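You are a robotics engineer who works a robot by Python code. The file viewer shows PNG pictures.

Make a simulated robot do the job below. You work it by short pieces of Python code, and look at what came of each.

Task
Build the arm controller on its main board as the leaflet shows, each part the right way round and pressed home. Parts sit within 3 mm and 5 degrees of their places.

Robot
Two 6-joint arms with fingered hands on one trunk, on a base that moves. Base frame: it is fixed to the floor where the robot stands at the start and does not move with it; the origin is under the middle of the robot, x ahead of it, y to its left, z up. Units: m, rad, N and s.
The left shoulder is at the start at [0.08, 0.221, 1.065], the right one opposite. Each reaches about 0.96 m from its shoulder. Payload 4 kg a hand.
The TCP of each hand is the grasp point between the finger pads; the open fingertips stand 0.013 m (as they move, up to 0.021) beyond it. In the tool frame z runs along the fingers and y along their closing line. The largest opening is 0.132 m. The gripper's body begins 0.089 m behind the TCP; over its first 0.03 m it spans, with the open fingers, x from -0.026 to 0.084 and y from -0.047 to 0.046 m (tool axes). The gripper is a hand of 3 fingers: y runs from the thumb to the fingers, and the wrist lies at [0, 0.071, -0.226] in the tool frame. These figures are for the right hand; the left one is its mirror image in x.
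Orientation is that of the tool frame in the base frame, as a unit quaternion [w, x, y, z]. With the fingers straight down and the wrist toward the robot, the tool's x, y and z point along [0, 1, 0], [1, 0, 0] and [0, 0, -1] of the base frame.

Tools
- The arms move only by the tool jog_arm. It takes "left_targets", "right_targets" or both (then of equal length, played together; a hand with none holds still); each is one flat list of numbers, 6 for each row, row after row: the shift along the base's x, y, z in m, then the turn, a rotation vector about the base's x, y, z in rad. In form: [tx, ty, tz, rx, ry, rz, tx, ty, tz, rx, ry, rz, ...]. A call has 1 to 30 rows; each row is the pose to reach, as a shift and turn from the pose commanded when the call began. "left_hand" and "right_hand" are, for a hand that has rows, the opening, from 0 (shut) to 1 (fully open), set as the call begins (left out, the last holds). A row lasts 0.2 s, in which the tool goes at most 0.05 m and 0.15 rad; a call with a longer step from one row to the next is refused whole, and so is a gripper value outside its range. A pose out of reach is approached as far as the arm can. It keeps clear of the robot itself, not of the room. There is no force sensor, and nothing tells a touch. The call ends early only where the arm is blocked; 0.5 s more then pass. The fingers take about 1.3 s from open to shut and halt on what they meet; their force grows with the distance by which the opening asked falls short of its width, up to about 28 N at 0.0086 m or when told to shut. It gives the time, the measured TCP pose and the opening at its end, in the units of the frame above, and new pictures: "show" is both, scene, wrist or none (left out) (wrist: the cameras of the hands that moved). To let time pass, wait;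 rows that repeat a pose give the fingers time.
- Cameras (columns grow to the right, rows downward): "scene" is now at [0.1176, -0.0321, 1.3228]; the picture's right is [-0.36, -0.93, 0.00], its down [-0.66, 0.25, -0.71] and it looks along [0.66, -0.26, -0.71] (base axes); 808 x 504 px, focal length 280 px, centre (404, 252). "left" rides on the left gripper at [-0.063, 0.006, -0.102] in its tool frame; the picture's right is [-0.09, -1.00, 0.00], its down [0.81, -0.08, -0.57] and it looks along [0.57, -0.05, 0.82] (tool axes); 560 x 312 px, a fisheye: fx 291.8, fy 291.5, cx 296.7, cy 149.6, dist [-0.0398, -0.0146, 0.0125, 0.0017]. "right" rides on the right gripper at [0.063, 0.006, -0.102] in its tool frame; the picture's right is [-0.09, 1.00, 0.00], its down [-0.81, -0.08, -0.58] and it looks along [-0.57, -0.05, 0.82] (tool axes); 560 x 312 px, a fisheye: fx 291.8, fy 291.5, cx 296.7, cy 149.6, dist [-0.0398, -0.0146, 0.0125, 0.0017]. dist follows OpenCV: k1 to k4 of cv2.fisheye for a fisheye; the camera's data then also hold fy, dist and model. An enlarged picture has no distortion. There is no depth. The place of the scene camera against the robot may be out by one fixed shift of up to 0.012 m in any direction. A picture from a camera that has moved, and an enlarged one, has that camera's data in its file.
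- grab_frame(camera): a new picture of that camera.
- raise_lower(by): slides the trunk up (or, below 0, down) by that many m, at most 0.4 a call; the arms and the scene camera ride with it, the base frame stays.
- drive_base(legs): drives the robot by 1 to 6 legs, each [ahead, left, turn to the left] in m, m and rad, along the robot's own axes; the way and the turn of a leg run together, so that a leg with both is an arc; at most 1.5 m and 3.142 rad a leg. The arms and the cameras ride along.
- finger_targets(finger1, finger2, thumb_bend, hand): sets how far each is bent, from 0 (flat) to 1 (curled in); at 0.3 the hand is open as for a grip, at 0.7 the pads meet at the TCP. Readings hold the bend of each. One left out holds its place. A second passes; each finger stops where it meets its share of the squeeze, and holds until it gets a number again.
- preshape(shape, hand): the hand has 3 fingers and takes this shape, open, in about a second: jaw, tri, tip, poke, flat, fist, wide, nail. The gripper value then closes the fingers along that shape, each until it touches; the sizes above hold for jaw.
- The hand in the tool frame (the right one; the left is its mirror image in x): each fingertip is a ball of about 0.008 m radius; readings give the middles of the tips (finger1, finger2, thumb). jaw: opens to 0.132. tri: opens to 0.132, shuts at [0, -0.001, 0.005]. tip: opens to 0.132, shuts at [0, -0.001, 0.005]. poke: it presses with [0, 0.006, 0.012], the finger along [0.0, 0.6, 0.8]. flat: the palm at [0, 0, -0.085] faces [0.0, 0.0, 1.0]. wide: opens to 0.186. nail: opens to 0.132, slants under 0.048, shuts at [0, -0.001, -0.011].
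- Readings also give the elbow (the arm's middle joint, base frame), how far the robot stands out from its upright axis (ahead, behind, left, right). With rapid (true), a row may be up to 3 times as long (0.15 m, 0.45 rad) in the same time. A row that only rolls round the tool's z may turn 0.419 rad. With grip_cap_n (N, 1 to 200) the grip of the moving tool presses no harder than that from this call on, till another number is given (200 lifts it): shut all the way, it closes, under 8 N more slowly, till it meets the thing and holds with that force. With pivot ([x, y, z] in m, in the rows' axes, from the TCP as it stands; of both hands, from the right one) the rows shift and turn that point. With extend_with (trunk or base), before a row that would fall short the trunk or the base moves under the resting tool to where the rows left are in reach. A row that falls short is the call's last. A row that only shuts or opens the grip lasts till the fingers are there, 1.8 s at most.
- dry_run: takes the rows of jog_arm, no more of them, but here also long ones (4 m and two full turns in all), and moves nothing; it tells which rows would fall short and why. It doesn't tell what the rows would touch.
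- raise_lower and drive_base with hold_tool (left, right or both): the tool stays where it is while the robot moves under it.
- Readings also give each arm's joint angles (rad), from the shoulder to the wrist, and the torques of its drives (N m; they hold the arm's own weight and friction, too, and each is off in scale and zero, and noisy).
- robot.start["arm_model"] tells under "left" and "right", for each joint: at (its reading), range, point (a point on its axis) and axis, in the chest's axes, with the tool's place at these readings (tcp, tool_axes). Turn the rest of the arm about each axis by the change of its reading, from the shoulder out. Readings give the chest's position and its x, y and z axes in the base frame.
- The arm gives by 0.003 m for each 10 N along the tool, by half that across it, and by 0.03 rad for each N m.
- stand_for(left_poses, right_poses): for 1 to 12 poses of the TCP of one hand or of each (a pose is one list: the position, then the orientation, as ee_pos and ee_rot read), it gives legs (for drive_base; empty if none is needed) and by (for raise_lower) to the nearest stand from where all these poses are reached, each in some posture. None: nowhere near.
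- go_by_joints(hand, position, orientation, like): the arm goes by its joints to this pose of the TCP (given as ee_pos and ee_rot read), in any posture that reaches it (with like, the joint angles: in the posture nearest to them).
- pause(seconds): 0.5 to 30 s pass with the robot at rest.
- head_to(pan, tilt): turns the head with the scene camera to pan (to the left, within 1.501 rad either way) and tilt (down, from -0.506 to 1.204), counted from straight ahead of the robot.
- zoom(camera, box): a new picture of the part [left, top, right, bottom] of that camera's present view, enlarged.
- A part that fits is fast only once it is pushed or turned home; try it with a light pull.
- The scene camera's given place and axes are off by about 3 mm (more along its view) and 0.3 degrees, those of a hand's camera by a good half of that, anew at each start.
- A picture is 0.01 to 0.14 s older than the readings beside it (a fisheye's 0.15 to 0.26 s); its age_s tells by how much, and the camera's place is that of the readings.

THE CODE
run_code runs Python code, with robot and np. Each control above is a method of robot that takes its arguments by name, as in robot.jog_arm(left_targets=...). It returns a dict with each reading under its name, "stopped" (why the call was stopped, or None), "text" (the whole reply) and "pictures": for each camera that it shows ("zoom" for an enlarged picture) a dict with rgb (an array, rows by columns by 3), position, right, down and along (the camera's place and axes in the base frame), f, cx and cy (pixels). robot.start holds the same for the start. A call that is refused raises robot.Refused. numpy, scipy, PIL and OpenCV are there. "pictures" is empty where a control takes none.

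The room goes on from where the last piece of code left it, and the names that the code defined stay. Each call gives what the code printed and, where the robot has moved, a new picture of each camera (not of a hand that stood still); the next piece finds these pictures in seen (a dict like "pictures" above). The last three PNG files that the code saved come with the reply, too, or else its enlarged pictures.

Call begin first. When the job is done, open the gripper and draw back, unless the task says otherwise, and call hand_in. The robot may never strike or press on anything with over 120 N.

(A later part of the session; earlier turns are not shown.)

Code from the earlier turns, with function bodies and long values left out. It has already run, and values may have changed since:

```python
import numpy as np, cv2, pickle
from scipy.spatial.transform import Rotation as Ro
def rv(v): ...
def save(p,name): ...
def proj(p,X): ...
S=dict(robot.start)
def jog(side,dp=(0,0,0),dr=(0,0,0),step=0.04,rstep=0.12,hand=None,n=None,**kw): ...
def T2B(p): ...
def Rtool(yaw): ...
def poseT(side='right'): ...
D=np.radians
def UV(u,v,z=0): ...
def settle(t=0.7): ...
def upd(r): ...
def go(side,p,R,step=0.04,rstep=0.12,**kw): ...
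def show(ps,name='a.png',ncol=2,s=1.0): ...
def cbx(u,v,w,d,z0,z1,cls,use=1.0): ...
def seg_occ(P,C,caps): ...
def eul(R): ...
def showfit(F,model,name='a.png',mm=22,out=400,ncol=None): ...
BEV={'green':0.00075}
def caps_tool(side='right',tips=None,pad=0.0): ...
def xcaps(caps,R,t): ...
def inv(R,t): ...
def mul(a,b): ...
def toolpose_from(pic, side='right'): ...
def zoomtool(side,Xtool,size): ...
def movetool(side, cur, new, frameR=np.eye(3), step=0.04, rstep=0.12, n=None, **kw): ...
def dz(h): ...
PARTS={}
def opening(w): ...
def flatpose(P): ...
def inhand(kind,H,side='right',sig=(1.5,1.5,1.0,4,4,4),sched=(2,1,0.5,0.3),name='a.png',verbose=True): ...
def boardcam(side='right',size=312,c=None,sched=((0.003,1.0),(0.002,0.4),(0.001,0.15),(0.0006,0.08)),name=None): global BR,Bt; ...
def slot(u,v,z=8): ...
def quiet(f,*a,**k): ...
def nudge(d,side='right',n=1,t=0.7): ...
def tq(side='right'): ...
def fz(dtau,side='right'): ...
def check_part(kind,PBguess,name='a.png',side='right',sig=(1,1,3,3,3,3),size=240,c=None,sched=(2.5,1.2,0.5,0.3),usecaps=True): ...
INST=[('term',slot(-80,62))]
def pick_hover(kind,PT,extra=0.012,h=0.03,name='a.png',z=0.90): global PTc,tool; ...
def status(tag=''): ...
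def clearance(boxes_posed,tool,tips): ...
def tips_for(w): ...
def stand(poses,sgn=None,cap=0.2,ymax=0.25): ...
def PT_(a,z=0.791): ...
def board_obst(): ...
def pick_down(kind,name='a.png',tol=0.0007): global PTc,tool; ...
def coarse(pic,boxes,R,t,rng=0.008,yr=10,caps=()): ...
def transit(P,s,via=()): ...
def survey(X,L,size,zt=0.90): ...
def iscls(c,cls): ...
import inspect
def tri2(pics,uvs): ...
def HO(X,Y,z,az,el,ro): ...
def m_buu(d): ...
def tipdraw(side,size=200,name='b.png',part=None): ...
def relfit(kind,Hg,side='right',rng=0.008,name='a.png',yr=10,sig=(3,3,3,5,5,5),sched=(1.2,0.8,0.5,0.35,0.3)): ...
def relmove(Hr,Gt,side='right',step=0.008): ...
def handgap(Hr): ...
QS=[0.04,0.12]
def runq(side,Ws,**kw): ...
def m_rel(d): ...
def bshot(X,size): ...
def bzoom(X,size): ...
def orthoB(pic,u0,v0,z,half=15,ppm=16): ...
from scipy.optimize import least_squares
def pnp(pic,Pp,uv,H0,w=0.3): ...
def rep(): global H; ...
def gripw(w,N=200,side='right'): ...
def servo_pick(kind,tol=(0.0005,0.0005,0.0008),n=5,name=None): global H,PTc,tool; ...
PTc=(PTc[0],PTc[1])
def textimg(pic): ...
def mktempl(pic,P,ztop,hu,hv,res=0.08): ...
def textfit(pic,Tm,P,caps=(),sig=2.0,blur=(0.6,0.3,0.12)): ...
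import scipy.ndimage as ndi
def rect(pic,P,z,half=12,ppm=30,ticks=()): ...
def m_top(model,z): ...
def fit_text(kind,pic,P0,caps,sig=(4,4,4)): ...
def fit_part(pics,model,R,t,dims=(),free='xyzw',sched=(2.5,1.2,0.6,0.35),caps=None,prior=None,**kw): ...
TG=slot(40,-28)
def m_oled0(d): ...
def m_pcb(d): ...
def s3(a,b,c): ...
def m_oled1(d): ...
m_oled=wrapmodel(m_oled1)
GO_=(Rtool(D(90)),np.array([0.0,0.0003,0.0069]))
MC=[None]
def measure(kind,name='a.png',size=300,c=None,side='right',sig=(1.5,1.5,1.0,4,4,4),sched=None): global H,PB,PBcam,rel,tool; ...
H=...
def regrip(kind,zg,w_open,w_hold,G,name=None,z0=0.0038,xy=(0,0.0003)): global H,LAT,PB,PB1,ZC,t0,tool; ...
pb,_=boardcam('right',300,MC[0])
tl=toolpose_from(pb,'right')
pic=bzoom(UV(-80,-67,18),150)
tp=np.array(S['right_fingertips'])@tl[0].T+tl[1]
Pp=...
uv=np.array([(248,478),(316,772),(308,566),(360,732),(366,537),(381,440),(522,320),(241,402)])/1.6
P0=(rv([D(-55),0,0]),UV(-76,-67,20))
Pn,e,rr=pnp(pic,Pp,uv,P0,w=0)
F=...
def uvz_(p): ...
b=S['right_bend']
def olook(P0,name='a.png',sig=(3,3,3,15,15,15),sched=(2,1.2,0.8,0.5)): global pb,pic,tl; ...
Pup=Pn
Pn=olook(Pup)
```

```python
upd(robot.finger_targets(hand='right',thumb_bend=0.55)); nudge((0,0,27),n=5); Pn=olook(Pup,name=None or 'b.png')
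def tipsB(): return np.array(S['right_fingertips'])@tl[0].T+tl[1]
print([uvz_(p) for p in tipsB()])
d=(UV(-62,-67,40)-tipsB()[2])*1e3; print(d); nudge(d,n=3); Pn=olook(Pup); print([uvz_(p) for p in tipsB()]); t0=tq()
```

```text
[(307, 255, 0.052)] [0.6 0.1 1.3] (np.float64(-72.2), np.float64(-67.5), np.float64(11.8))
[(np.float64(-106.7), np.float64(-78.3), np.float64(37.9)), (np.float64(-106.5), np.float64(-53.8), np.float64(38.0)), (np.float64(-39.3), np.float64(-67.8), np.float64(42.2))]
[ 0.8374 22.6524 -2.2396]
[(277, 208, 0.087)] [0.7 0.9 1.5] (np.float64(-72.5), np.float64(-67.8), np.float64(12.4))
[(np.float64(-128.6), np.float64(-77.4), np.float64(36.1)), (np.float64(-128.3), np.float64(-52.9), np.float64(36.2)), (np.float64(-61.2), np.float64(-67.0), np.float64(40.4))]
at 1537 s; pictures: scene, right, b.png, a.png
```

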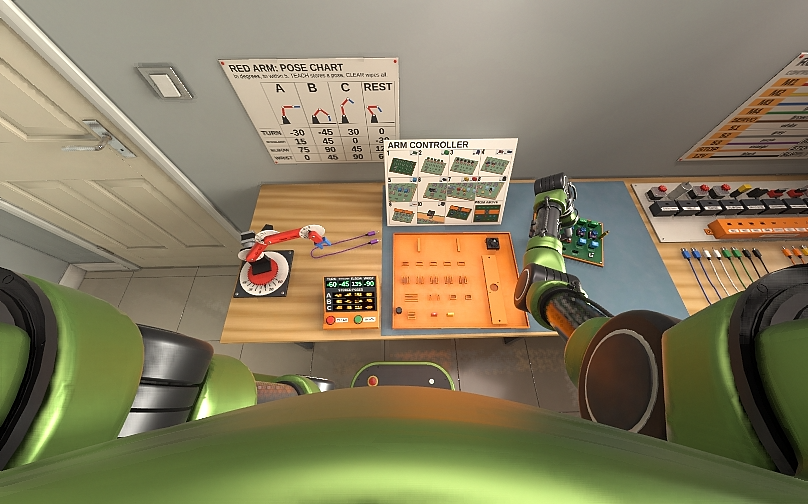

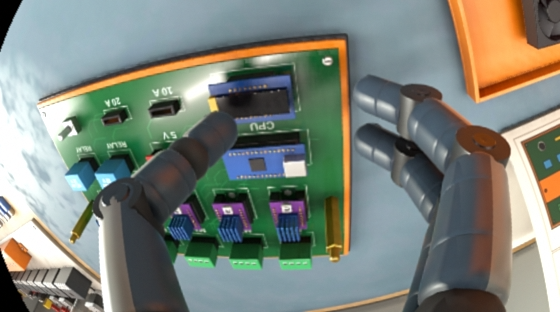

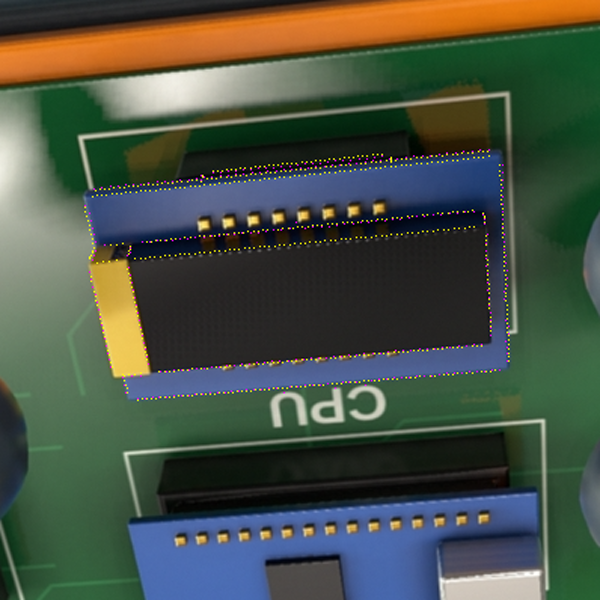

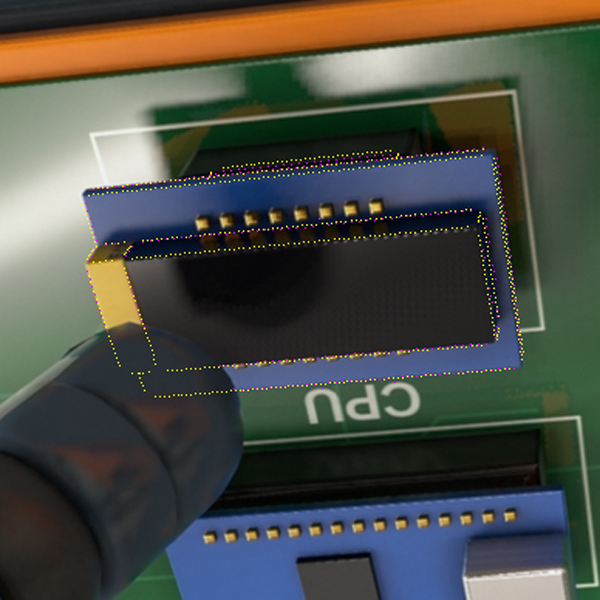

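```python
Plev=mul(TG,dz(0.0038)); NOPLUG=True
def ostat(tag=''):
    global tl,pb
    pb,_=quiet(boardcam,'right',300,MC[0]); tl=toolpose_from(pb,'right'); pic=bzoom(UV(-72,-67,14),160)
    F=fit_part([pic],m_oled,Plev[0],Plev[1],dims=PARTS['oled']['dims'],free='xyzabw',sched=(1.2,0.8,0.5,0.3),caps=[xcaps(caps_tool(pad=0.001),*tl)],prior=(Plev[0],Plev[1],np.array([1,1,1,3,3,3.])))
    print(tag,F['stat'],eul(F['R']).round(1),uvz_(F['t']),'thumb',np.round(uvz_(tipsB()[2]),1),'F',fz(tq()-t0)); showfit(F,m_oled,'a.png',mm=32,out=500)
nudge((UV(-74.5,-67,29)-tipsB()[2])*1e3,n=3); t0=tq(); ostat()
for k in range(8):
    nudge((0,0,-2.2),n=2); ostat(k)
    if fz(tq()-t0)[2]>9 or abs(uvz_(tipsB()[2])[0]+72)>7: break
```

```text
[(202, 151, 0.095)] [0.7 0.7 1.4] (np.float64(-72.5), np.float64(-67.7), np.float64(12.0)) thumb [-74.5 -67.5  28.9] F [0. 0. 0.]
0 [(201, 135, 0.107)] [1.  0.8 1.9] (np.float64(-72.6), np.float64(-67.7), np.float64(12.0)) thumb [-74.5 -66.9  25.9] F [-0.2 -0.7  2.5]
1 [(202, 125, 0.073)] [1.  0.8 2.2] (np.float64(-72.4), np.float64(-67.4), np.float64(12.0)) thumb [-74.7 -67.5  30.3] F [-1.3  1.5  2.6]
2 [(203, 131, 0.078)] [0.9 0.6 1.9] (np.float64(-72.4), np.float64(-67.5), np.float64(12.0)) thumb [-72.4 -67.1  25.4] F [0.2 0.1 4.6]
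3 [(208, 131, 0.079)] [0.9 0.7 2. ] (np.float64(-72.4), np.float64(-67.5), np.float64(12.1)) thumb [-71.4 -67.1  27.7] F [-2.   0.7  8.2]
4 [(209, 133, 0.076)] [0.9 0.6 1.9] (np.float64(-72.4), np.float64(-67.5), np.float64(12.1)) thumb [-71.4 -66.2  27.3] F [-3.5  0.6 11.7]
at 1545 s; pictures: scene, right, a.png
```

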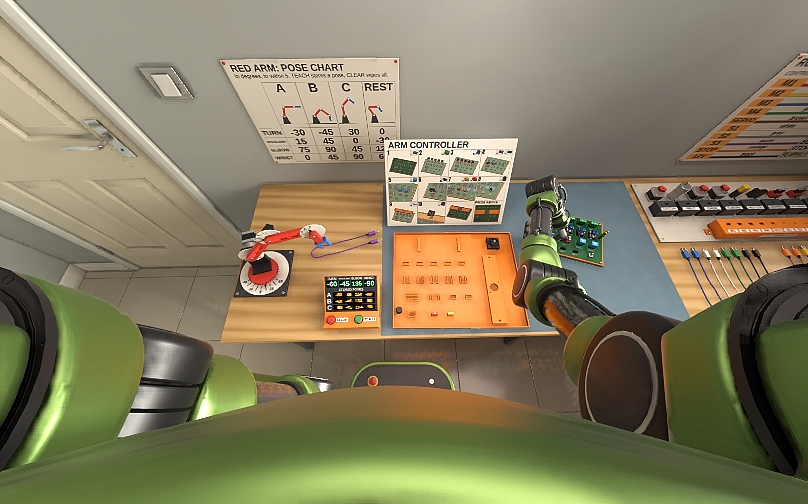

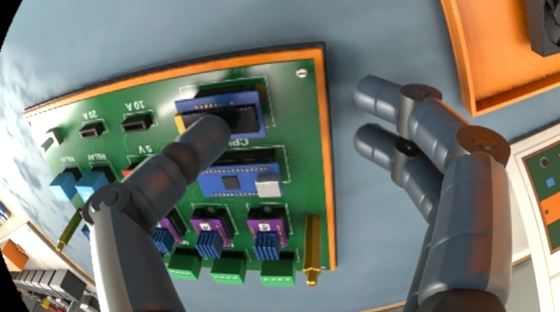

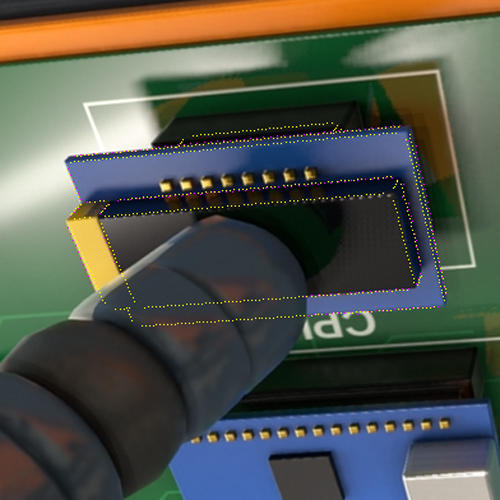

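```python
nudge((0,0,22),n=4); jog('right',hand=opening(0.048)); settle(); pb,_=quiet(boardcam,'right',300,MC[0]); tl=toolpose_from(pb,'right')
d=(mul(Plev,GO_)[1]-tl[1])*1e3; nudge(d*[1,1,0],n=3); pb,_=quiet(boardcam,'right',300,MC[0]); tl=toolpose_from(pb,'right'); d=(mul(Plev,GO_)[1]-tl[1])*1e3; print(d); nudge(d+[0,0,2],n=4)
regrip('oled',0.0056,0.048,0.0425,GO_[0],name='a.png',xy=(0.0002,0.0003))
```

```text
[  0.6654   0.0175 -23.5966]
asked 48.0 reads 48.6 [[12.0, 31.7, 5.4], [-11.9, 32.5, 5.4], [-0.7, -33.0, 4.0]]
  regrip err [-1.11 -0.07 -2.66]
  regrip err [-0.01 -0.13  0.33]
asked 42.5 reads 42.0 [[11.6, 30.0, 5.1], [-12.1, 29.0, 4.8], [-0.2, -31.7, 4.2]]
held seat [-0.47  0.08  4.08] ypr [0.6 0.2 1. ] tool [-67.3  72.4  17.3] H [ 0.2 -0.2  5.2] F [0. 0. 0.]
at 1557 s; pictures: scene, right, a.png
```

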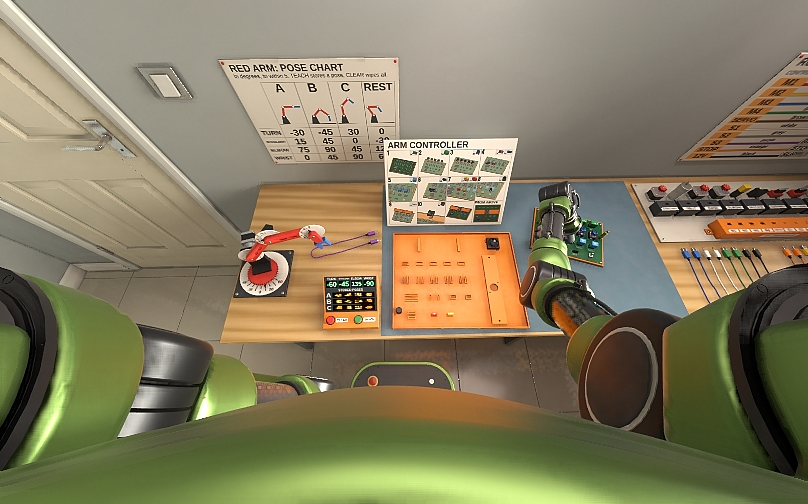

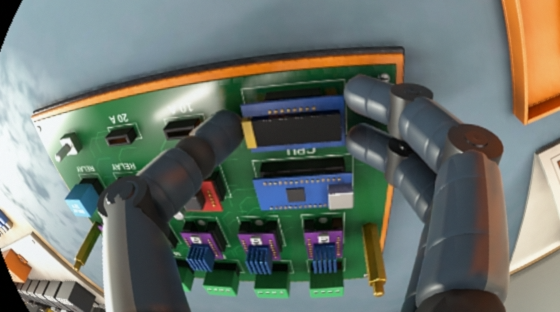

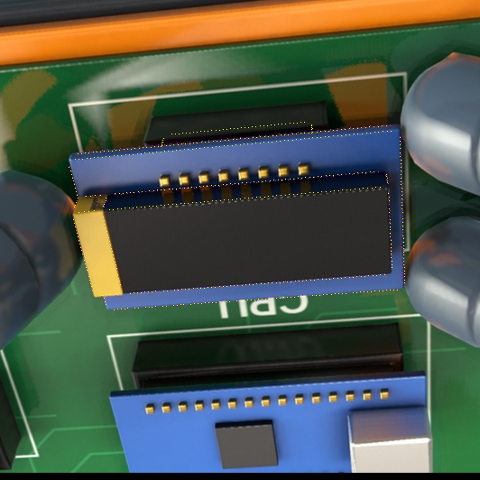

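```python
gripw(0.0378); quiet(measure,'oled',None); t0=tq(); status('held')
nudge((0,0,1.4)); quiet(measure,'oled',None); status('pull1')
nudge((0,0,1.4)); quiet(measure,'oled','a.png'); status('pull2'); print(S['right_fingertips'])
```

```text
asked 37.8 reads 39.2 [[11.5, 26.7, 5.2], [-11.6, 26.7, 5.3], [0.1, -27.6, 4.0]]
held seat [-0.43  0.08  4.  ] ypr [0.8 0.1 1.4] tool [-67.3  72.5  17.1] H [ 0.2 -0.2  5.2] F [0. 0. 0.]
pull1 seat [-0.43  0.09  4.03] ypr [0.9 0.1 1.5] tool [-67.3  72.3  17.9] H [0.1 0.  5.9] F [ 0.3  1.2 -2.6]
pull2 seat [-0.4   0.08  3.89] ypr [0.9 0.1 1.6] tool [-67.3  72.2  18.3] H [0.1 0.1 6.4] F [ 0.6  1.3 -3.3]
[[0.0115, 0.0267, 0.0052], [-0.0118, 0.028, 0.0052], [0.0001, -0.0276, 0.004]]
at 1561 s; pictures: scene, a.png
```

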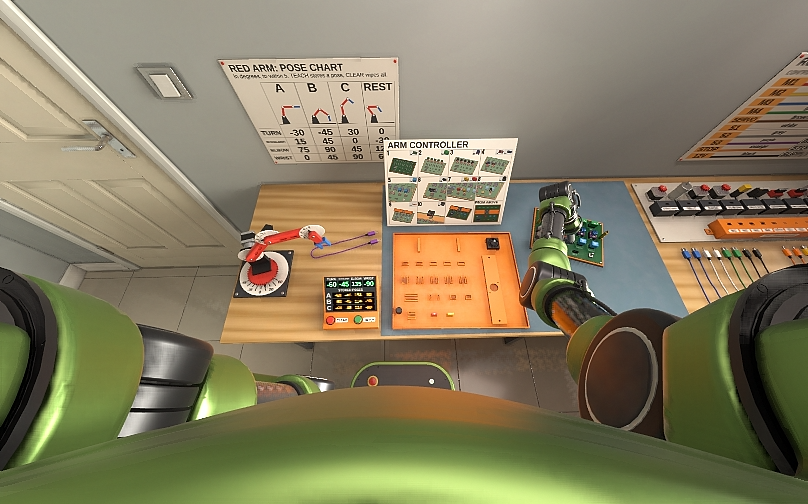

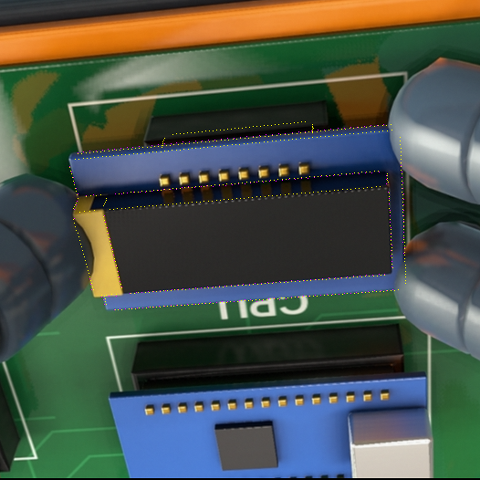

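```python
nudge((0,0,-2.2)); gripw(0.048); nudge((0,0,35),n=4); PB1,tool,F=check_part('oled',Plev,c=MC[0],sched=(1.2,0.8,0.5,0.3),name='b.png'); NOPLUG=False; MC[0]=None
INST.append(('oled',slot(-72,-67,11.2)))
QS[:]=[0.04,0.12]; XF=np.array([0.517,0.107,0.80]); ps=[(Rtool(D(y)),np.r_[XF[:2],0.865]) for y in (125,150,180)]; s=stand(ps,-1); print(s)
jog('right',hand=0.45); p,R=poseT(); go('right',[p[0],p[1],0.90],R,step=0.025)
transit((Rtool(D(180)),np.r_[XF[:2],0.90]),s[1:])
V=survey(XF,[(125,0.85,0.02),(150,0.85,0.02),(180,0.85,0.02)],190)
show(V,'a.png',3,0.8)
```

```text
asked 48.0 reads 48.1 [[12.7, 32.4, 5.9], [-12.2, 32.4, 5.0], [-0.2, -32.7, 3.5]]
board: n 478 inl 448 res 0.016 shift mm [ 0.8 -0.1  0.4] rot [ 0.04  0.06 -0.08]
>> seat err [-0.31  0.08  3.88] ypr [0.67 0.46 1.48] [(282, 232, 0.04)] sd [0.11 0.04 0.24 0.49 0.34 0.21] | tool [-67.67  72.43  53.35]
[0.2859 0.2    0.24   1.43  ]
path arm 1 0.014
at 1581 s; pictures: scene, right, b.png, a.png
```

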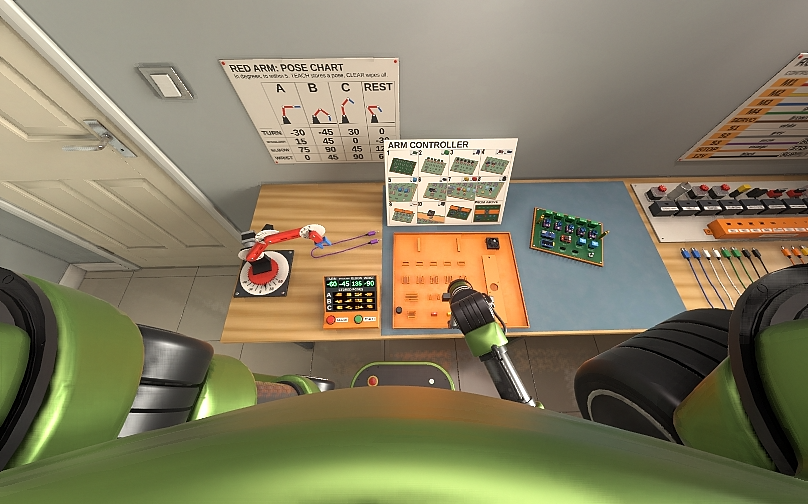

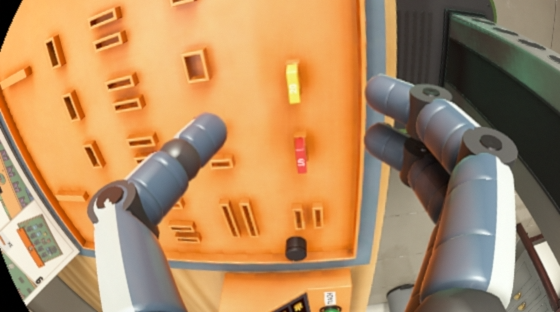

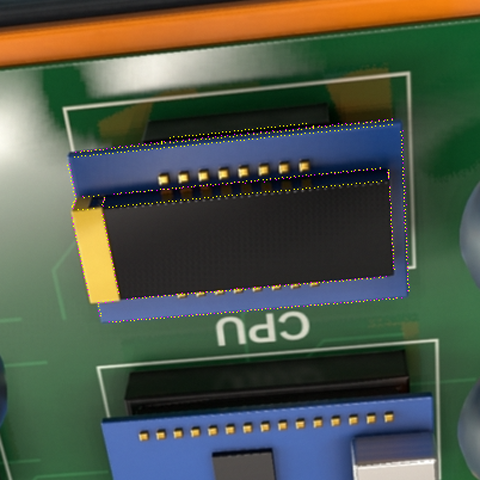

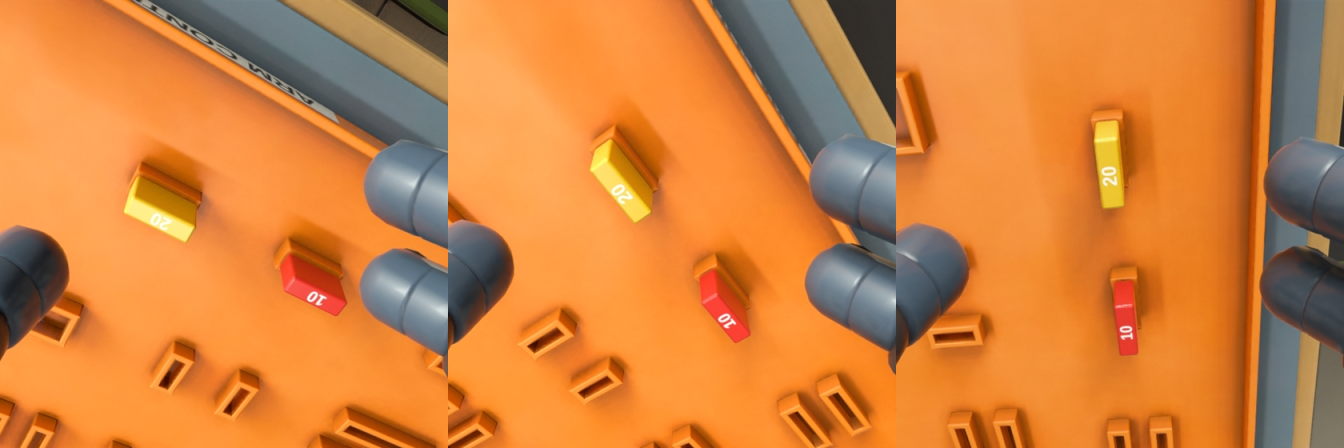

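```python
def s3(a,b,c): return [None if q is None else np.array([q[0]-448*i,q[1]])/0.8 for i,q in enumerate((a,b,c))]
Xr,e=tri2(V,s3((317,297),(727,319),(1127,333))); Xy,e2=tri2(V,s3((161,220),(620,192),(1110,176))); print(Xr,Xy,np.abs(e).max(),np.abs(e2).max())
V2=survey(Xr,[(180,0.83,0.015),(140,0.83,0.02),(105,0.83,0.03)],70,zt=0.84); show(V2,'a.png',3,0.8)
```

```text
[0.519  0.1413 0.8002] [0.5196 0.0896 0.7999] 1.8 3.2
at 1588 s; pictures: scene, right, a.png
```

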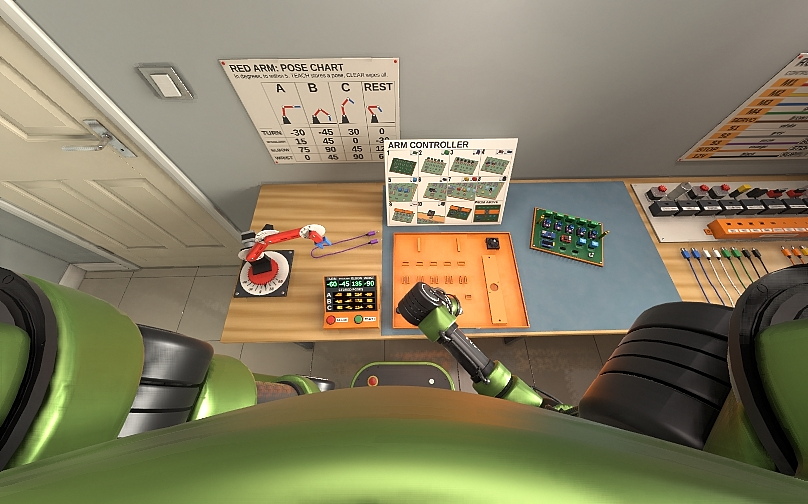

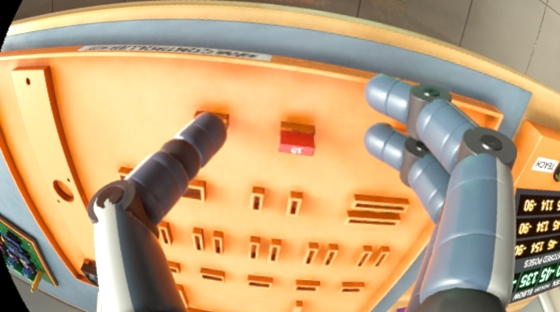

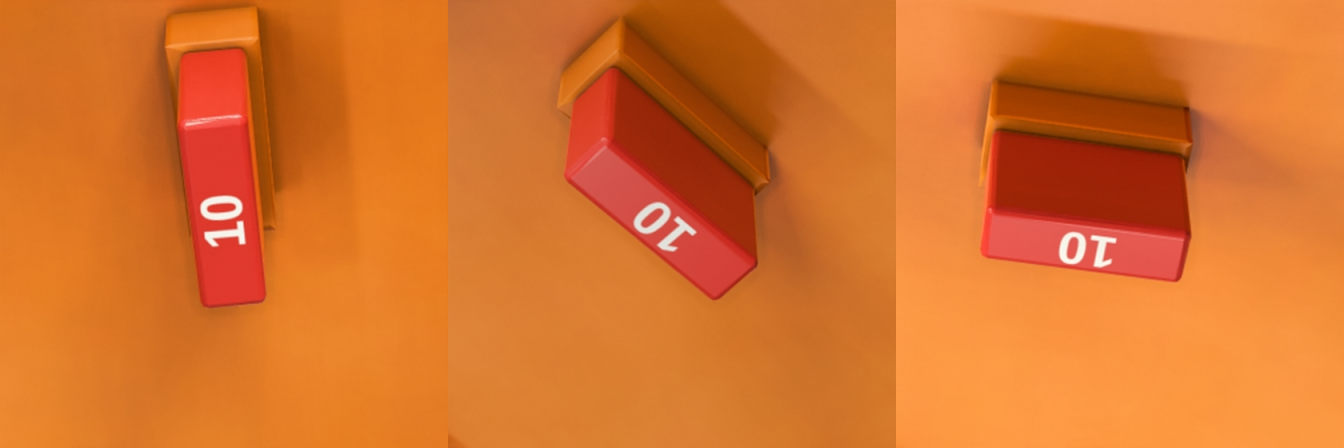

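```python
Q=[]
for q in [((179,123),(565,177),(981,256)),((249,118),(604,136),(986,207)),((267,301),(759,262),(1192,232)),((202,307),(717,300),(1181,283)),((246,48),(616,66),(995,129)),((259,8),(624,16),(995,79))]:
    X,e=tri2(V2,s3(*q)); Q.append(X); print(X,np.round(e,1).tolist())
Q=np.array(Q); print(np.linalg.norm(np.roll(Q[:4],-1,0)-Q[:4],axis=1),Q[1]-Q[4])
BEV['redf']=0.0004; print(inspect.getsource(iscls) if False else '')
def m_fr(d): return [cbx(0,0,d[0],d[1],0,d[2],'red')]
c=Q[:4].mean(0); BEV['red']=0.0004
for v in V2:
    R0,t0_=coarse(v,m_fr([18,6,10]),np.eye(3),np.r_[c[:2],c[2]-0.010],0.002,2.5)
    F=fit_part([v],m_fr,R0,t0_,dims=[18,6,10],free='xyw',fitdims=[0,1,2],sched=(1,0.7,0.5,0.3),crease=0.5); print(F['t'],eul(F['R']).round(1),np.round(F['dims'],2),F['stat'])
```

```text
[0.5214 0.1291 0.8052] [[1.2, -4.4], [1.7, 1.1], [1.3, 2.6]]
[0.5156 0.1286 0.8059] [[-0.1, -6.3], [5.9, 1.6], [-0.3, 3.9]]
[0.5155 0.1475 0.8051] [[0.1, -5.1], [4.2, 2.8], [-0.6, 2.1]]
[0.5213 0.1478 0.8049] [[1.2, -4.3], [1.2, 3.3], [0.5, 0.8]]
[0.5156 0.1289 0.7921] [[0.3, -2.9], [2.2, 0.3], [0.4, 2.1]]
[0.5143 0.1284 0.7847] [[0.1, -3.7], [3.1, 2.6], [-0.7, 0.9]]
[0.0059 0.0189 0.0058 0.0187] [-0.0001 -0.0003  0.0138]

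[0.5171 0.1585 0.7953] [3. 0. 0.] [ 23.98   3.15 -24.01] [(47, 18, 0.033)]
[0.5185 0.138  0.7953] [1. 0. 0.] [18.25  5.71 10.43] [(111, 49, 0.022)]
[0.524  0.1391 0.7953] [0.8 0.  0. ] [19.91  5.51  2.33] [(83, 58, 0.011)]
at 1588 s; pictures: none, as the robot has not moved
```

```python
def m_fr(d): return [cbx(0,0,d[0],d[1],0,d[2],'red')]
def m_fy(d): return [cbx(0,0,d[0],d[1],0,d[2],'yellow')]
BEV['red']=0.0004; BEV['yellow']=0.0004
GF=(PARTS['term']['G'][0],np.array([0,0,0.0125]))
PARTS['fuser']=dict(model=m_fr,dims=[19,6,13],mid=0.0065,size=90,width=0.006,G=GF,pre=0.018,mm=18,crease=0.3)
PARTS['fusey']=dict(model=m_fy,dims=[19,6,13],mid=0.0065,size=90,width=0.006,G=GF,pre=0.018,mm=18,crease=0.3)
for u in (-16,26): print([clearance(board_obst(),mul(slot(u,-66,7.5),GF),tips_for(w)) for w in (0.002,0.010,0.016)])
PTf=PT_((0.5,0.5185,0.1382),0.792)
F=pick_hover('fuser',PTf,extra=0.014,z=0.84,name=None); F=pick_down('fuser',tol=0.01,name='a.png')
pic=F['pics'][0]; show([rect(pic,PTc,13,half=12,ppm=25,ticks=[(9.5,3)]),rect(V2[0],PTf,13,half=12,ppm=25,ticks=[(9.5,3)])],'b.png',2)
```

```text
[(np.float64(1.6), 'buck-10', 6), (np.float64(-0.7), 'buck-10', 6), (np.float64(-2.5), 'buck-10', 6)]
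[(np.float64(-0.5), 'relay40', 7), (np.float64(-1.5), 'relay40', 6), (np.float64(-2.8), 'relay40', 6)]
part T [0.5183 0.1424 0.792 ] [ 1.9 -0.   0. ] [(90, 20, 0.08)] | tool-grasp mm [-0.02 -3.49 28.07] deg [-1.3  0.  -0.3]
Traceback (most recent call last):
  File "code229", line 9, in <module>
    F=pick_hover('fuser',PTf,extra=0.014,z=0.84,name=None); F=pick_down('fuser',tol=0.01,name='a.png')
  File "code61", line 27, in pick_hover
    PTc,tool,F=look_part(kind,PT,name=name); return F
               ~~~~~~~~~^^^^^^^^^^^^^^^^^^^
  File "code95", line 30, in look_part
    if F['stat'][0][1]<0.4*F['stat'][0][0]: raise Halt('poor fit')
                                            ^^^^^^^^^^^^^^^^^^^^^^
Halt: poor fit
at 1595 s; pictures: scene, right, a.png
```

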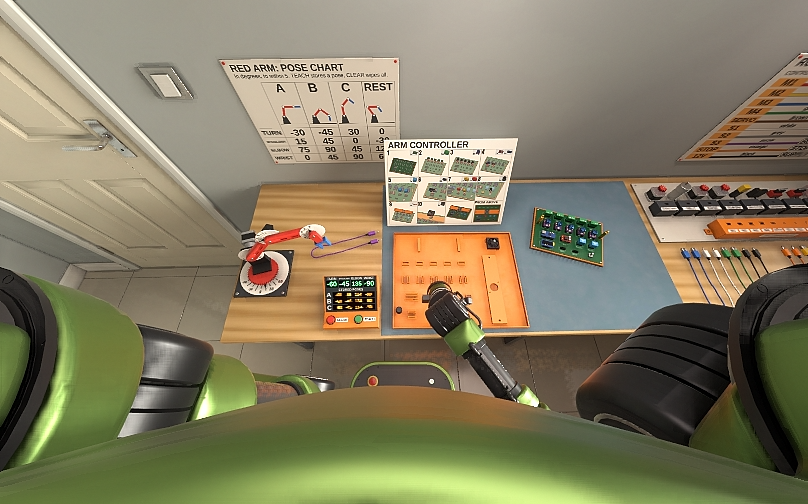

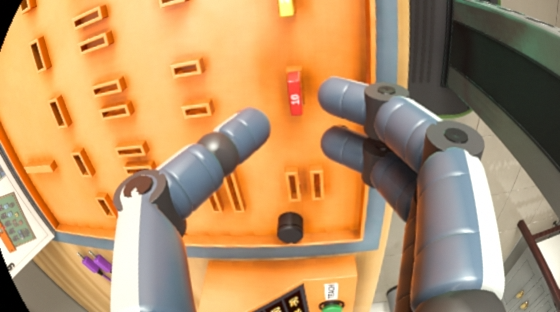

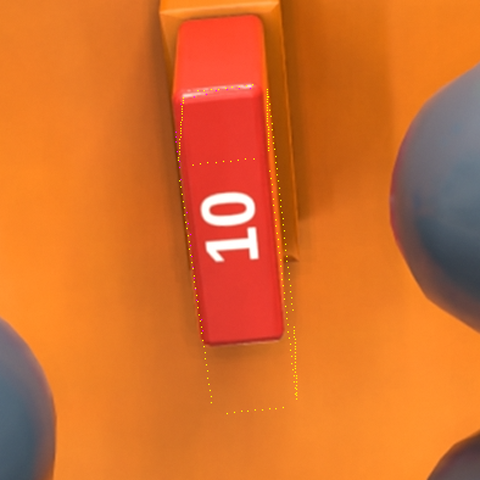

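```python
HUE={'red':(0,13,0.22),'yellow':(51,10,0.25),'sky':(203,12,0.3)}
def huemask(pic,col):
    hsv=cv2.cvtColor(pic['rgb'].astype(np.float32)/255,cv2.COLOR_RGB2HSV); h0,dh,sm=HUE[col]
    return ((np.abs((hsv[...,0]-h0+180)%360-180)<dh)&(hsv[...,1]>sm)&(hsv[...,2]>0.12)).astype(np.float32)
def sil(dims,r,P,C,step=0.0005):
    h=np.array([dims[1]/2,dims[0]/2,dims[2]/2])*1e-3-r; c=np.array([0,0,dims[2]/2e3]); Cl=P[0].T@(C-P[1]); out=[]
    for ax in range(3):
        a,b=[i for i in range(3) if i!=ax]
        for sa in(-1,1):
            for sb in(-1,1):
                m=c.copy(); m[a]+=sa*h[a]; m[b]+=sb*h[b]; v=Cl-m
                if (v[a]*sa)*(v[b]*sb)>=0: continue
                t=np.eye(3)[ax]; n=np.cross(t,v); n/=np.linalg.norm(n); n*=np.sign(n[a]*sa+n[b]*sb)
                for s in np.arange(-h[ax]+0.0003,h[ax]-0.0002,step): out.append(np.r_[m+t*s+n*r,n,ax*4+(sa>0)*2+(sb>0)])
    out=np.array(out); return out[:,:3],out[:,3:6],out[:,6].astype(int)
def rbfit(pic,dims,col,P0,caps=(),Tm=None,r=0.00045,sig=(2,2,2,4,4,4),rng=(1.5,0.8,0.5,0.4),freeH=False):
    M=huemask(pic,col); rgb=cv2.GaussianBlur(np.sqrt(pic['rgb'].astype(np.float32)),(0,0),0.8); P=P0; dims=list(dims); tc=None
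    if Tm is not None:
        Pt,e=textfit(pic,Tm,P0,caps,sig=0.3,blur=(0.8,0.4,0.15)); ct=np.array([0,0,Tm['z']*1e-3]); uvt=proj(pic,Pt[0]@ct+Pt[1]); tc=e
        top0=P0[0]@ct+P0[1]; d=Pt[0]@ct+Pt[1]-pic['position']; top=pic['position']+d/np.linalg.norm(d)*np.linalg.norm(top0-pic['position']); P=(Pt[0],top-Pt[0]@ct)
    for rg in rng:
        Q,N,ID=sil(dims,r,P,pic['position']); Qw=Q@P[0].T+P[1]; Nw=N@P[0].T; ok=np.ones(len(Q),bool)
        if len(caps): ok=~(seg_occ(Qw-Nw*0.0003,pic['position'],caps))
        s=np.arange(-rg-0.25,rg+1e-6,0.025); uv=proj(pic,Qw[:,None]+Nw[:,None]*s[None,:,None]*1e-3)
        m=ndi.map_coordinates(M,[uv[...,1],uv[...,0]],order=1); pr=np.stack([ndi.map_coordinates(rgb[...,k],[uv[...,1],uv[...,0]],order=1) for k in range(3)],-1)
        g=np.linalg.norm(np.gradient(pr,axis=1),axis=-1); w=8; cs=np.cumsum(np.pad(m,((0,0),(w+1,w)),'edge'),1); n_=len(s)
        inside=(cs[:,w:w+n_]-cs[:,:n_])/w; outside=(cs[:,2*w+1:2*w+1+n_]-cs[:,w+1:w+1+n_])/w; sc=(inside-outside)
        k0=sc.argmax(1); ok&=sc.max(1)>0.5; gg=np.where(np.abs(np.arange(n_)[None]-k0[:,None])<=5,g,0)**3; off=(gg*s).sum(1)/(gg.sum(1)+1e-12)
        T_=Qw+Nw*off[:,None]*1e-3; Qk,Nk,Tk,IDk=Q[ok],Nw[ok],T_[ok],ID[ok]; cnt=np.bincount(IDk,minlength=12)[IDk]; wt=1/np.sqrt(np.maximum(cnt,8)/8)
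        ray=Tk-pic['position']; dist=np.linalg.norm(ray,axis=1); ray/=dist[:,None]; Nk=Nk-ray*(Nk*ray).sum(1)[:,None]; c=np.array([0,0,dims[2]*1e-3]); Pb=P; top=Pb[0]@c+Pb[1]
        def pose_(x): R=rv(np.radians(x[:3]))@Pb[0]; return R,top+x[3:6]*1e-3-R@c
        def f(x):
            R,t=pose_(x); Qx=Qk+(np.outer(Qk[:,2]<dims[2]*0.5e-3,[0,0,-1])*x[6]*1e-3*(np.abs(Qk[:,2:3])<0.001) if freeH else 0)
            e=((Qx@R.T+t-Tk)*Nk).sum(1)*1e3/0.08; e=np.sign(e)*np.sqrt(2*np.log1p(e*e/2))*wt
            o=[e,(t-P0[1])*1e3/np.array(sig[:3]),np.degrees(Ro.from_matrix(R@P0[0].T).as_rotvec())/np.array(sig[3:]),[x[6]*0.01]]
            if Tm is not None and tc<0.6: o.append((proj(pic,R@ct+t)-uvt)*np.linalg.norm(top-pic['position'])/pic['f']*1e3/0.02)
            return np.concatenate(o)
        res=least_squares(f,np.zeros(7)); P=pose_(res.x); dH=res.x[6]
    e=((Qk@P[0].T+P[1]-Tk)*Nk).sum(1)*1e3; cov=np.linalg.inv(res.jac.T@res.jac+1e-9*np.eye(7))
    return dict(R=P[0],t=P[1],stat=[(len(Q),int((np.abs(e)<0.12).sum()),round(float(np.median(np.abs(e))),3))],sd=np.sqrt(np.diag(cov))[[3,4,5,0,1,2]],pics=[pic],dims=dims,T=Tk,text=tc,dH=dH,edges={int(i):round(float(np.median(e[IDk==i])),2) for i in np.unique(IDk)},r=r)
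def rbshow(F,name='a.png',mm=16,out=560):
    pic=F['pics'][0]; im=pic['rgb'].astype(np.uint8).copy(); Q,N,ID=sil(F['dims'],F['r'],(F['R'],F['t']),pic['position'])
    for q in proj(pic,Q@F['R'].T+F['t']): cv2.circle(im,(int(round(q[0])),int(round(q[1]))),0,(0,255,255))
    for q in proj(pic,F['T']): cv2.circle(im,(int(round(q[0])),int(round(q[1]))),0,(255,0,255))
    save(im,name)
p,R=poseT(); pic=zoomtool('right',R.T@(PTf[1]+[0,0,0.0065]-p),80)
F=rbfit(pic,[19,6,13],'red',PTf,sig=(3,3,3,0.05,0.05,3),freeH=True,rng=(2,1,0.5,0.4)); print(F['t'],eul(F['R']),F['stat'],F['dH'],F['edges'],F['sd']); rbshow(F)
for v in V2:
    G=rbfit(v,[19,6,13],'red',PTf,sig=(3,3,3,0.05,0.05,3),freeH=True,rng=(2,1,0.5,0.4)); print(G['t'],eul(G['R']),G['stat'],G['dH'],G['edges'],G['sd'][2])
for u in (-16,26):
    for zg in (0.014,0.0155,0.018): print(u,zg,[clearance(board_obst(),mul(slot(u,-66,zz),(GF[0],np.array([0,0,zg]))),tips_for(w))[0] for zz in (10.5,7.5) for w in (0.002,0.009)])
```

```text
[0.5188 0.1398 0.7869] [ 0.4789 -0.0065 -0.0007] [(140, 89, 0.059)] -7.345350538191575 {3: 0.01, 4: 0.22, 7: -0.01, 9: 0.04, 10: 0.01} [0.078  0.608  1.1441 0.05   0.0494 0.2272]
[0.5189 0.1411 0.7886] [ 0.2924 -0.0097 -0.0012] [(140, 85, 0.062)] -8.479363554020683 {3: -0.0, 4: 0.27, 7: -0.0, 9: 0.05, 10: 0.01} 1.1621923935449667
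[0.5197 0.1389 0.7901] [ 0.4816 -0.0166 -0.0152] [(140, 75, 0.065)] 0.8725989751003184 {0: -0.34, 3: -0.04, 4: -0.18, 7: 0.04, 9: 0.14, 10: 0.06} 0.3915500448672411
[0.5204 0.1386 0.7894] [ 0.8629 -0.0011  0.0055] [(140, 70, 0.121)] 0.6457039453669013 {0: -0.03, 3: -0.03, 4: -0.34, 7: 0.01, 9: 0.48, 10: -0.01} 0.26955060047903556
-16 0.014 [np.float64(4.8), np.float64(2.8), np.float64(2.6), np.float64(0.7)]
-16 0.0155 [np.float64(6.0), np.float64(3.8), np.float64(3.8), np.float64(1.7)]
-16 0.018 [np.float64(7.8), np.float64(5.6), np.float64(5.6), np.float64(3.5)]
26 0.014 [np.float64(3.3), np.float64(1.5), np.float64(0.8), np.float64(-0.4)]
26 0.0155 [np.float64(4.4), np.float64(2.5), np.float64(2.1), np.float64(0.6)]
26 0.018 [np.float64(6.1), np.float64(4.2), np.float64(4.0), np.float64(2.2)]
at 1595 s; pictures: a.png
```

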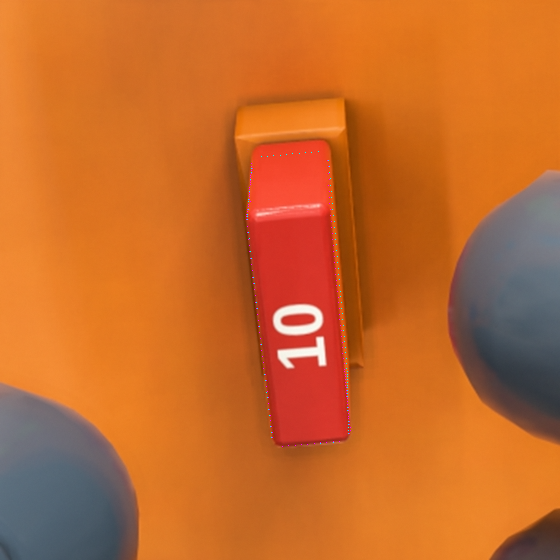

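```python
for L,W in ((18.8,5.8),(18.8,5.9),(19,5.9)):
  for Hh in (13,13.5,14):
    o=[]
    for v in [pic]+V2:
        G=rbfit(v,[L,W,Hh],'red',PTf,sig=(5,5,5,0.05,0.05,3),rng=(2,1,0.5,0.4)); o.append('%.1f/%.1f r%.2f'%((G['t'][2]-0.785)*1e3,(G['t'][1]-0.138)*1e3,np.sqrt(np.mean(np.square(list(G['edges'].values()))))))
    print(L,W,Hh,o)
```

```text
18.8 5.8 13 ['7.9/-1.3 r0.11', '9.6/-0.8 r0.13', '8.1/-0.4 r0.08', '6.2/0.4 r0.24']
18.8 5.8 13.5 ['6.5/-0.8 r0.10', '8.0/-0.0 r0.11', '6.7/0.0 r0.05', '5.7/0.3 r0.20']
18.8 5.8 14 ['5.0/-0.3 r0.09', '6.3/0.7 r0.10', '5.4/0.4 r0.05', '4.4/0.5 r0.17']
18.8 5.9 13 ['7.9/-1.3 r0.14', '9.6/-0.8 r0.16', '8.1/-0.4 r0.11', '6.3/0.3 r0.23']
18.8 5.9 13.5 ['6.5/-0.8 r0.13', '8.0/-0.0 r0.14', '6.4/0.1 r0.07', '5.5/0.4 r0.20']
18.8 5.9 14 ['5.0/-0.2 r0.12', '6.3/0.7 r0.12', '5.2/0.5 r0.09', '4.1/0.5 r0.16']
19 5.9 13 ['6.8/-0.8 r0.13', '8.6/-0.2 r0.14', '7.1/-0.0 r0.10', '4.8/0.5 r0.24']
19 5.9 13.5 ['5.3/-0.3 r0.12', '7.0/0.5 r0.12', '5.5/0.5 r0.07', '4.4/0.5 r0.21']
19 5.9 14 ['3.9/0.2 r0.10', '5.3/1.3 r0.12', '4.1/0.9 r0.06', '3.2/0.6 r0.18']
at 1595 s; pictures: none, as the robot has not moved
```

```python
DF=[18.8,5.8,13.4]; GF=(GF[0],np.array([0.0003,0,0.0152])); FT={}
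for k in('fuser','fusey'): PARTS[k].update(dims=DF,G=GF,size=84)
G=rbfit(pic,DF,'red',PTf,sig=(5,5,0.5,0.05,0.05,3),rng=(2,1,0.5,0.4)); PTf=(G['R'],G['t']); print(PTf[1],G['edges'])
FT['fuser']=mktempl(pic,PTf,13.4,5.0,2.2,res=0.05); FCOL={'fuser':'red','fusey':'yellow'}
_fp2=fit_part
def fit_part(pics,model,R,t,dims=(),free='xyzw',sched=(2.5,1.2,0.6,0.35),caps=None,prior=None,**kw):
    for kind in FCOL:
        if model is PARTS[kind]['model']:
            F=rbfit(pics[0],DF,FCOL[kind],(R,t),caps[0] if caps else (),FT.get(kind),sig=prior[2] if prior is not None else (2,2,2,4,4,4)); return F
    return _fp2(pics,model,R,t,dims=dims,free=free,sched=sched,caps=caps,prior=prior,**kw)
_sf2=showfit
def showfit(F,model,name='a.png',**k): return rbshow(F,name) if 'edges' in F else _sf2(F,model,name,**k)
def fservo(kind,P0,tol=(0.0004,0.0005,0.0006),n=5,name='a.png',h=0.0,move=True):
    # no coarse search: track from the last pose
    global PTc,tool,H,F
    P=PARTS[kind]; PTc=P0
    for it in range(n):
        p,R=poseT(); pic=zoomtool('right',R.T@(PTc[1]+[0,0,P['mid']]-p),P['size']); tool=toolpose_from(pic,'right'); caps=xcaps(caps_tool(pad=0.0008),*tool)
        F=fit_part([pic],P['model'],PTc[0],PTc[1],dims=P['dims'],free='xyzabw',sched=(1.5,1,0.5,0.3),caps=[caps],prior=(flatpose(PTc)[0],np.r_[PTc[1][:2],P0[1][2]],np.array([2,2,0.7,0.3,0.3,3.]))); PTc=(F['R'],F['t'])
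        G=mul(flatpose(PTc),P['G']); G=(G[0],G[1]+[0,0,h]); e=tool[0].T@(G[1]-tool[1]); er=np.degrees(Ro.from_matrix(G[0]@tool[0].T).as_rotvec()); print('  part',PTc[1],eul(PTc[0]).round(1),'err',(e*1e3).round(2),er.round(1),F['stat'],F.get('text'))
        if not move or ((np.abs(e)<tol).all() and np.abs(er).max()<1.2) or it==n-1: break
        if np.abs(er).max()>0.8: movetool('right',tool,G,step=0.008)
        else: jog('right',T2B((G[1]-tool[1])*(1 if it==0 else 0.9)),step=0.008)
        settle()
    H=mul(inv(*tool),flatpose(PTc))
    if name: showfit(F,P['model'],name,mm=P['mm'],out=480)
fservo('fuser',PTf,h=0.014,tol=(0.001,0.001,0.002),n=2,name=None); fservo('fuser',PTc)
```

```text
[0.5186 0.1371 0.7918] {0: -0.01, 3: -0.0, 4: 0.23, 7: -0.02, 9: -0.03, 10: 0.05}
  part [0.5188 0.1372 0.7915] [ 0.2 -0.7 -0.1] err [ 1.64 -0.65 11.85] [ 0.3 -0.  -0.4] [(136, 96, 0.085)] 0.030797166035861866
  part [0.5212 0.14   0.7921] [ 2.7 -0.3 -0.1] err [-1.09 -2.35 -0.51] [0.2 0.  2.2] [(136, 6, 0.041)] 0.019220243186598752
  part [0.5188 0.1387 0.7919] [ 0.1 -0.7 -0.2] err [ 0.12  0.09 13.74] [ 0.2  0.  -0.4] [(136, 104, 0.064)] 0.03569866933798272
  part [0.5184 0.1382 0.7928] [ 0.1 -1.  -0.4] err [-0.18 -0.32  0.5 ] [ 0.2 -0.  -0.5] [(136, 107, 0.076)] 0.04278999168060527
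at 1598 s; pictures: scene, right, a.png
```

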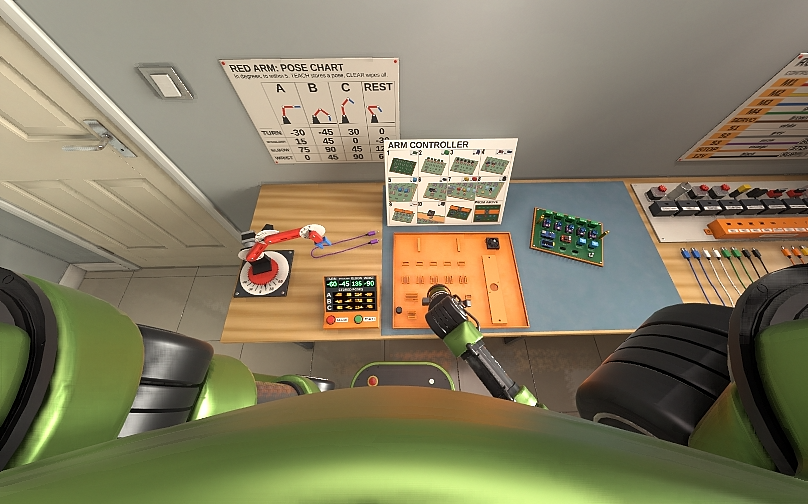

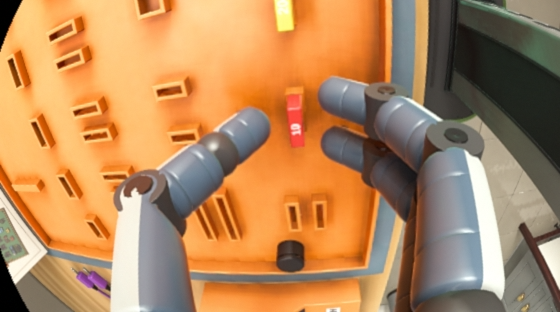

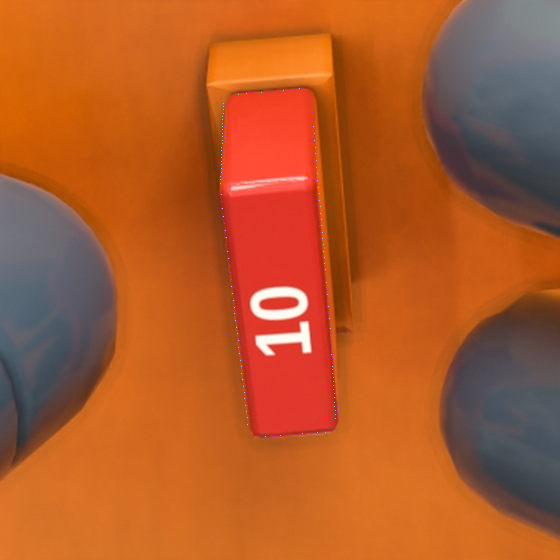

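```python
gripw(0.009,N=10); gripw(0.0012,N=10); H,F=inhand('fuser',H); print(F['edges'],F['text'])
raw=zoomtool('right',H[1]+H[0][:,2]*0.006,130); save(raw['rgb'].astype(np.uint8),'b.png')
```

```text
asked 9.0 reads 8.7 [[11.8, 12.6, 5.3], [-12.1, 12.6, 5.8], [-0.6, -12.5, 4.1]]
asked 1.2 reads 1.8 [[12.3, 10.1, 5.4], [-11.8, 10.0, 5.1], [0.8, -7.7, 4.2]]
in hand mm [-0.16  1.22 14.37] rot(tool axes) [ 1.02 -0.13  0.25] sd [0.15 0.02 0.25 0.18 0.29 0.2 ] [(136, 46, 0.102)]
{0: 0.0, 3: -0.0, 4: -0.03, 7: -0.11, 9: 0.08, 10: -0.03} 0.18544686962869647
at 1601 s; pictures: scene, right, a.png, b.png
```

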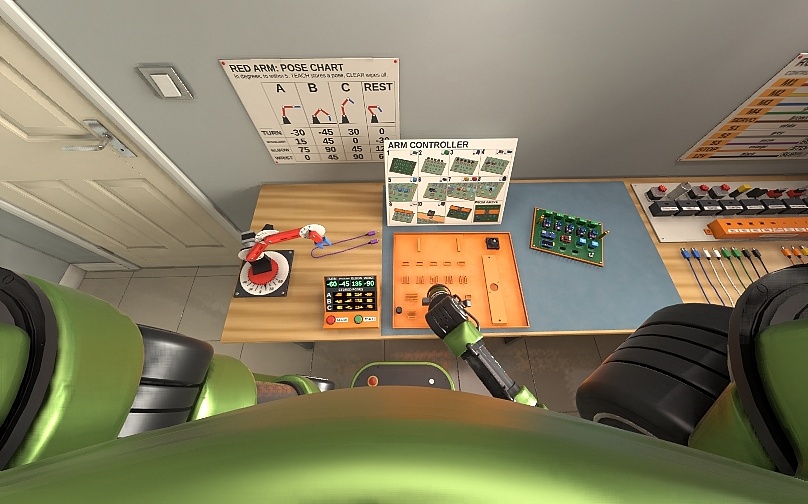

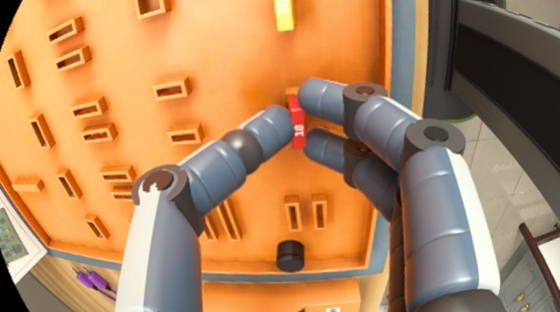

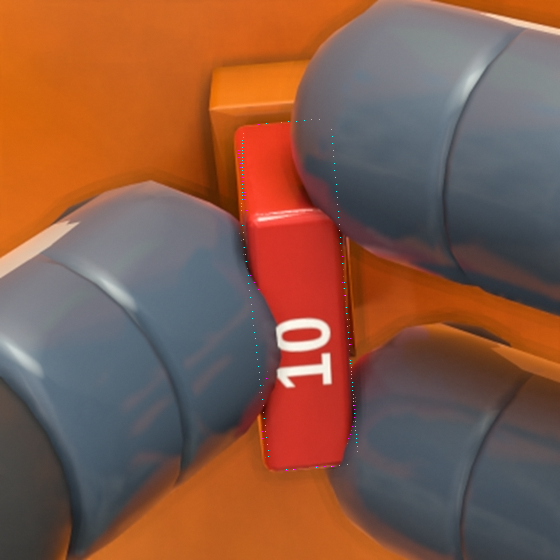

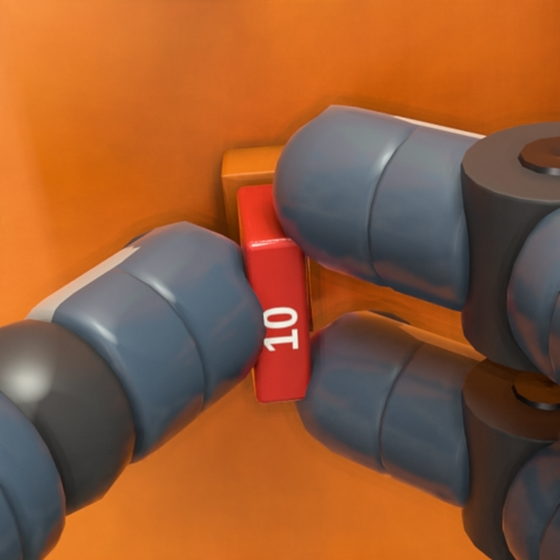

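```python
jog('right',[0,0,0.003],n=2); settle(0.5); H,F=inhand('fuser',H,name=None); jog('right',[0,0,0.007],n=3); settle(1); H,F=inhand('fuser',H,name='b.png'); print(F['edges'],F['text'],S['right_fingertips'])
settle(6); H,F=inhand('fuser',H); print(F['edges'],F['text'],S['right_fingertips'])
```

```text
in hand mm [-0.24  0.66 14.63] rot(tool axes) [3.24 0.03 1.41] sd [0.14 0.02 0.23 0.37 0.28 0.25] [(136, 63, 0.071)]
in hand mm [-0.07  0.33 14.55] rot(tool axes) [2.26 0.46 1.8 ] sd [0.14 0.02 0.23 0.37 0.28 0.25] [(136, 61, 0.051)]
{0: -0.0, 3: -0.0, 5: -0.05, 7: -0.01, 8: 0.47, 10: 0.06} 0.13483835880650377 [[0.0127, 0.0097, 0.0051], [-0.0113, 0.0093, 0.0055], [-0.0003, -0.0088, 0.0036]]
in hand mm [-0.15  0.26 14.79] rot(tool axes) [2.37 0.54 1.8 ] sd [0.14 0.02 0.23 0.36 0.28 0.26] [(136, 59, 0.057)]
{0: 0.0, 3: -0.0, 5: -0.05, 7: -0.01, 8: 0.55, 10: 0.06} 0.13666354085674073 [[0.0127, 0.0097, 0.0051], [-0.0113, 0.0093, 0.0055], [-0.0003, -0.0088, 0.0036]]
at 1611 s; pictures: scene, right, b.png, a.png
```

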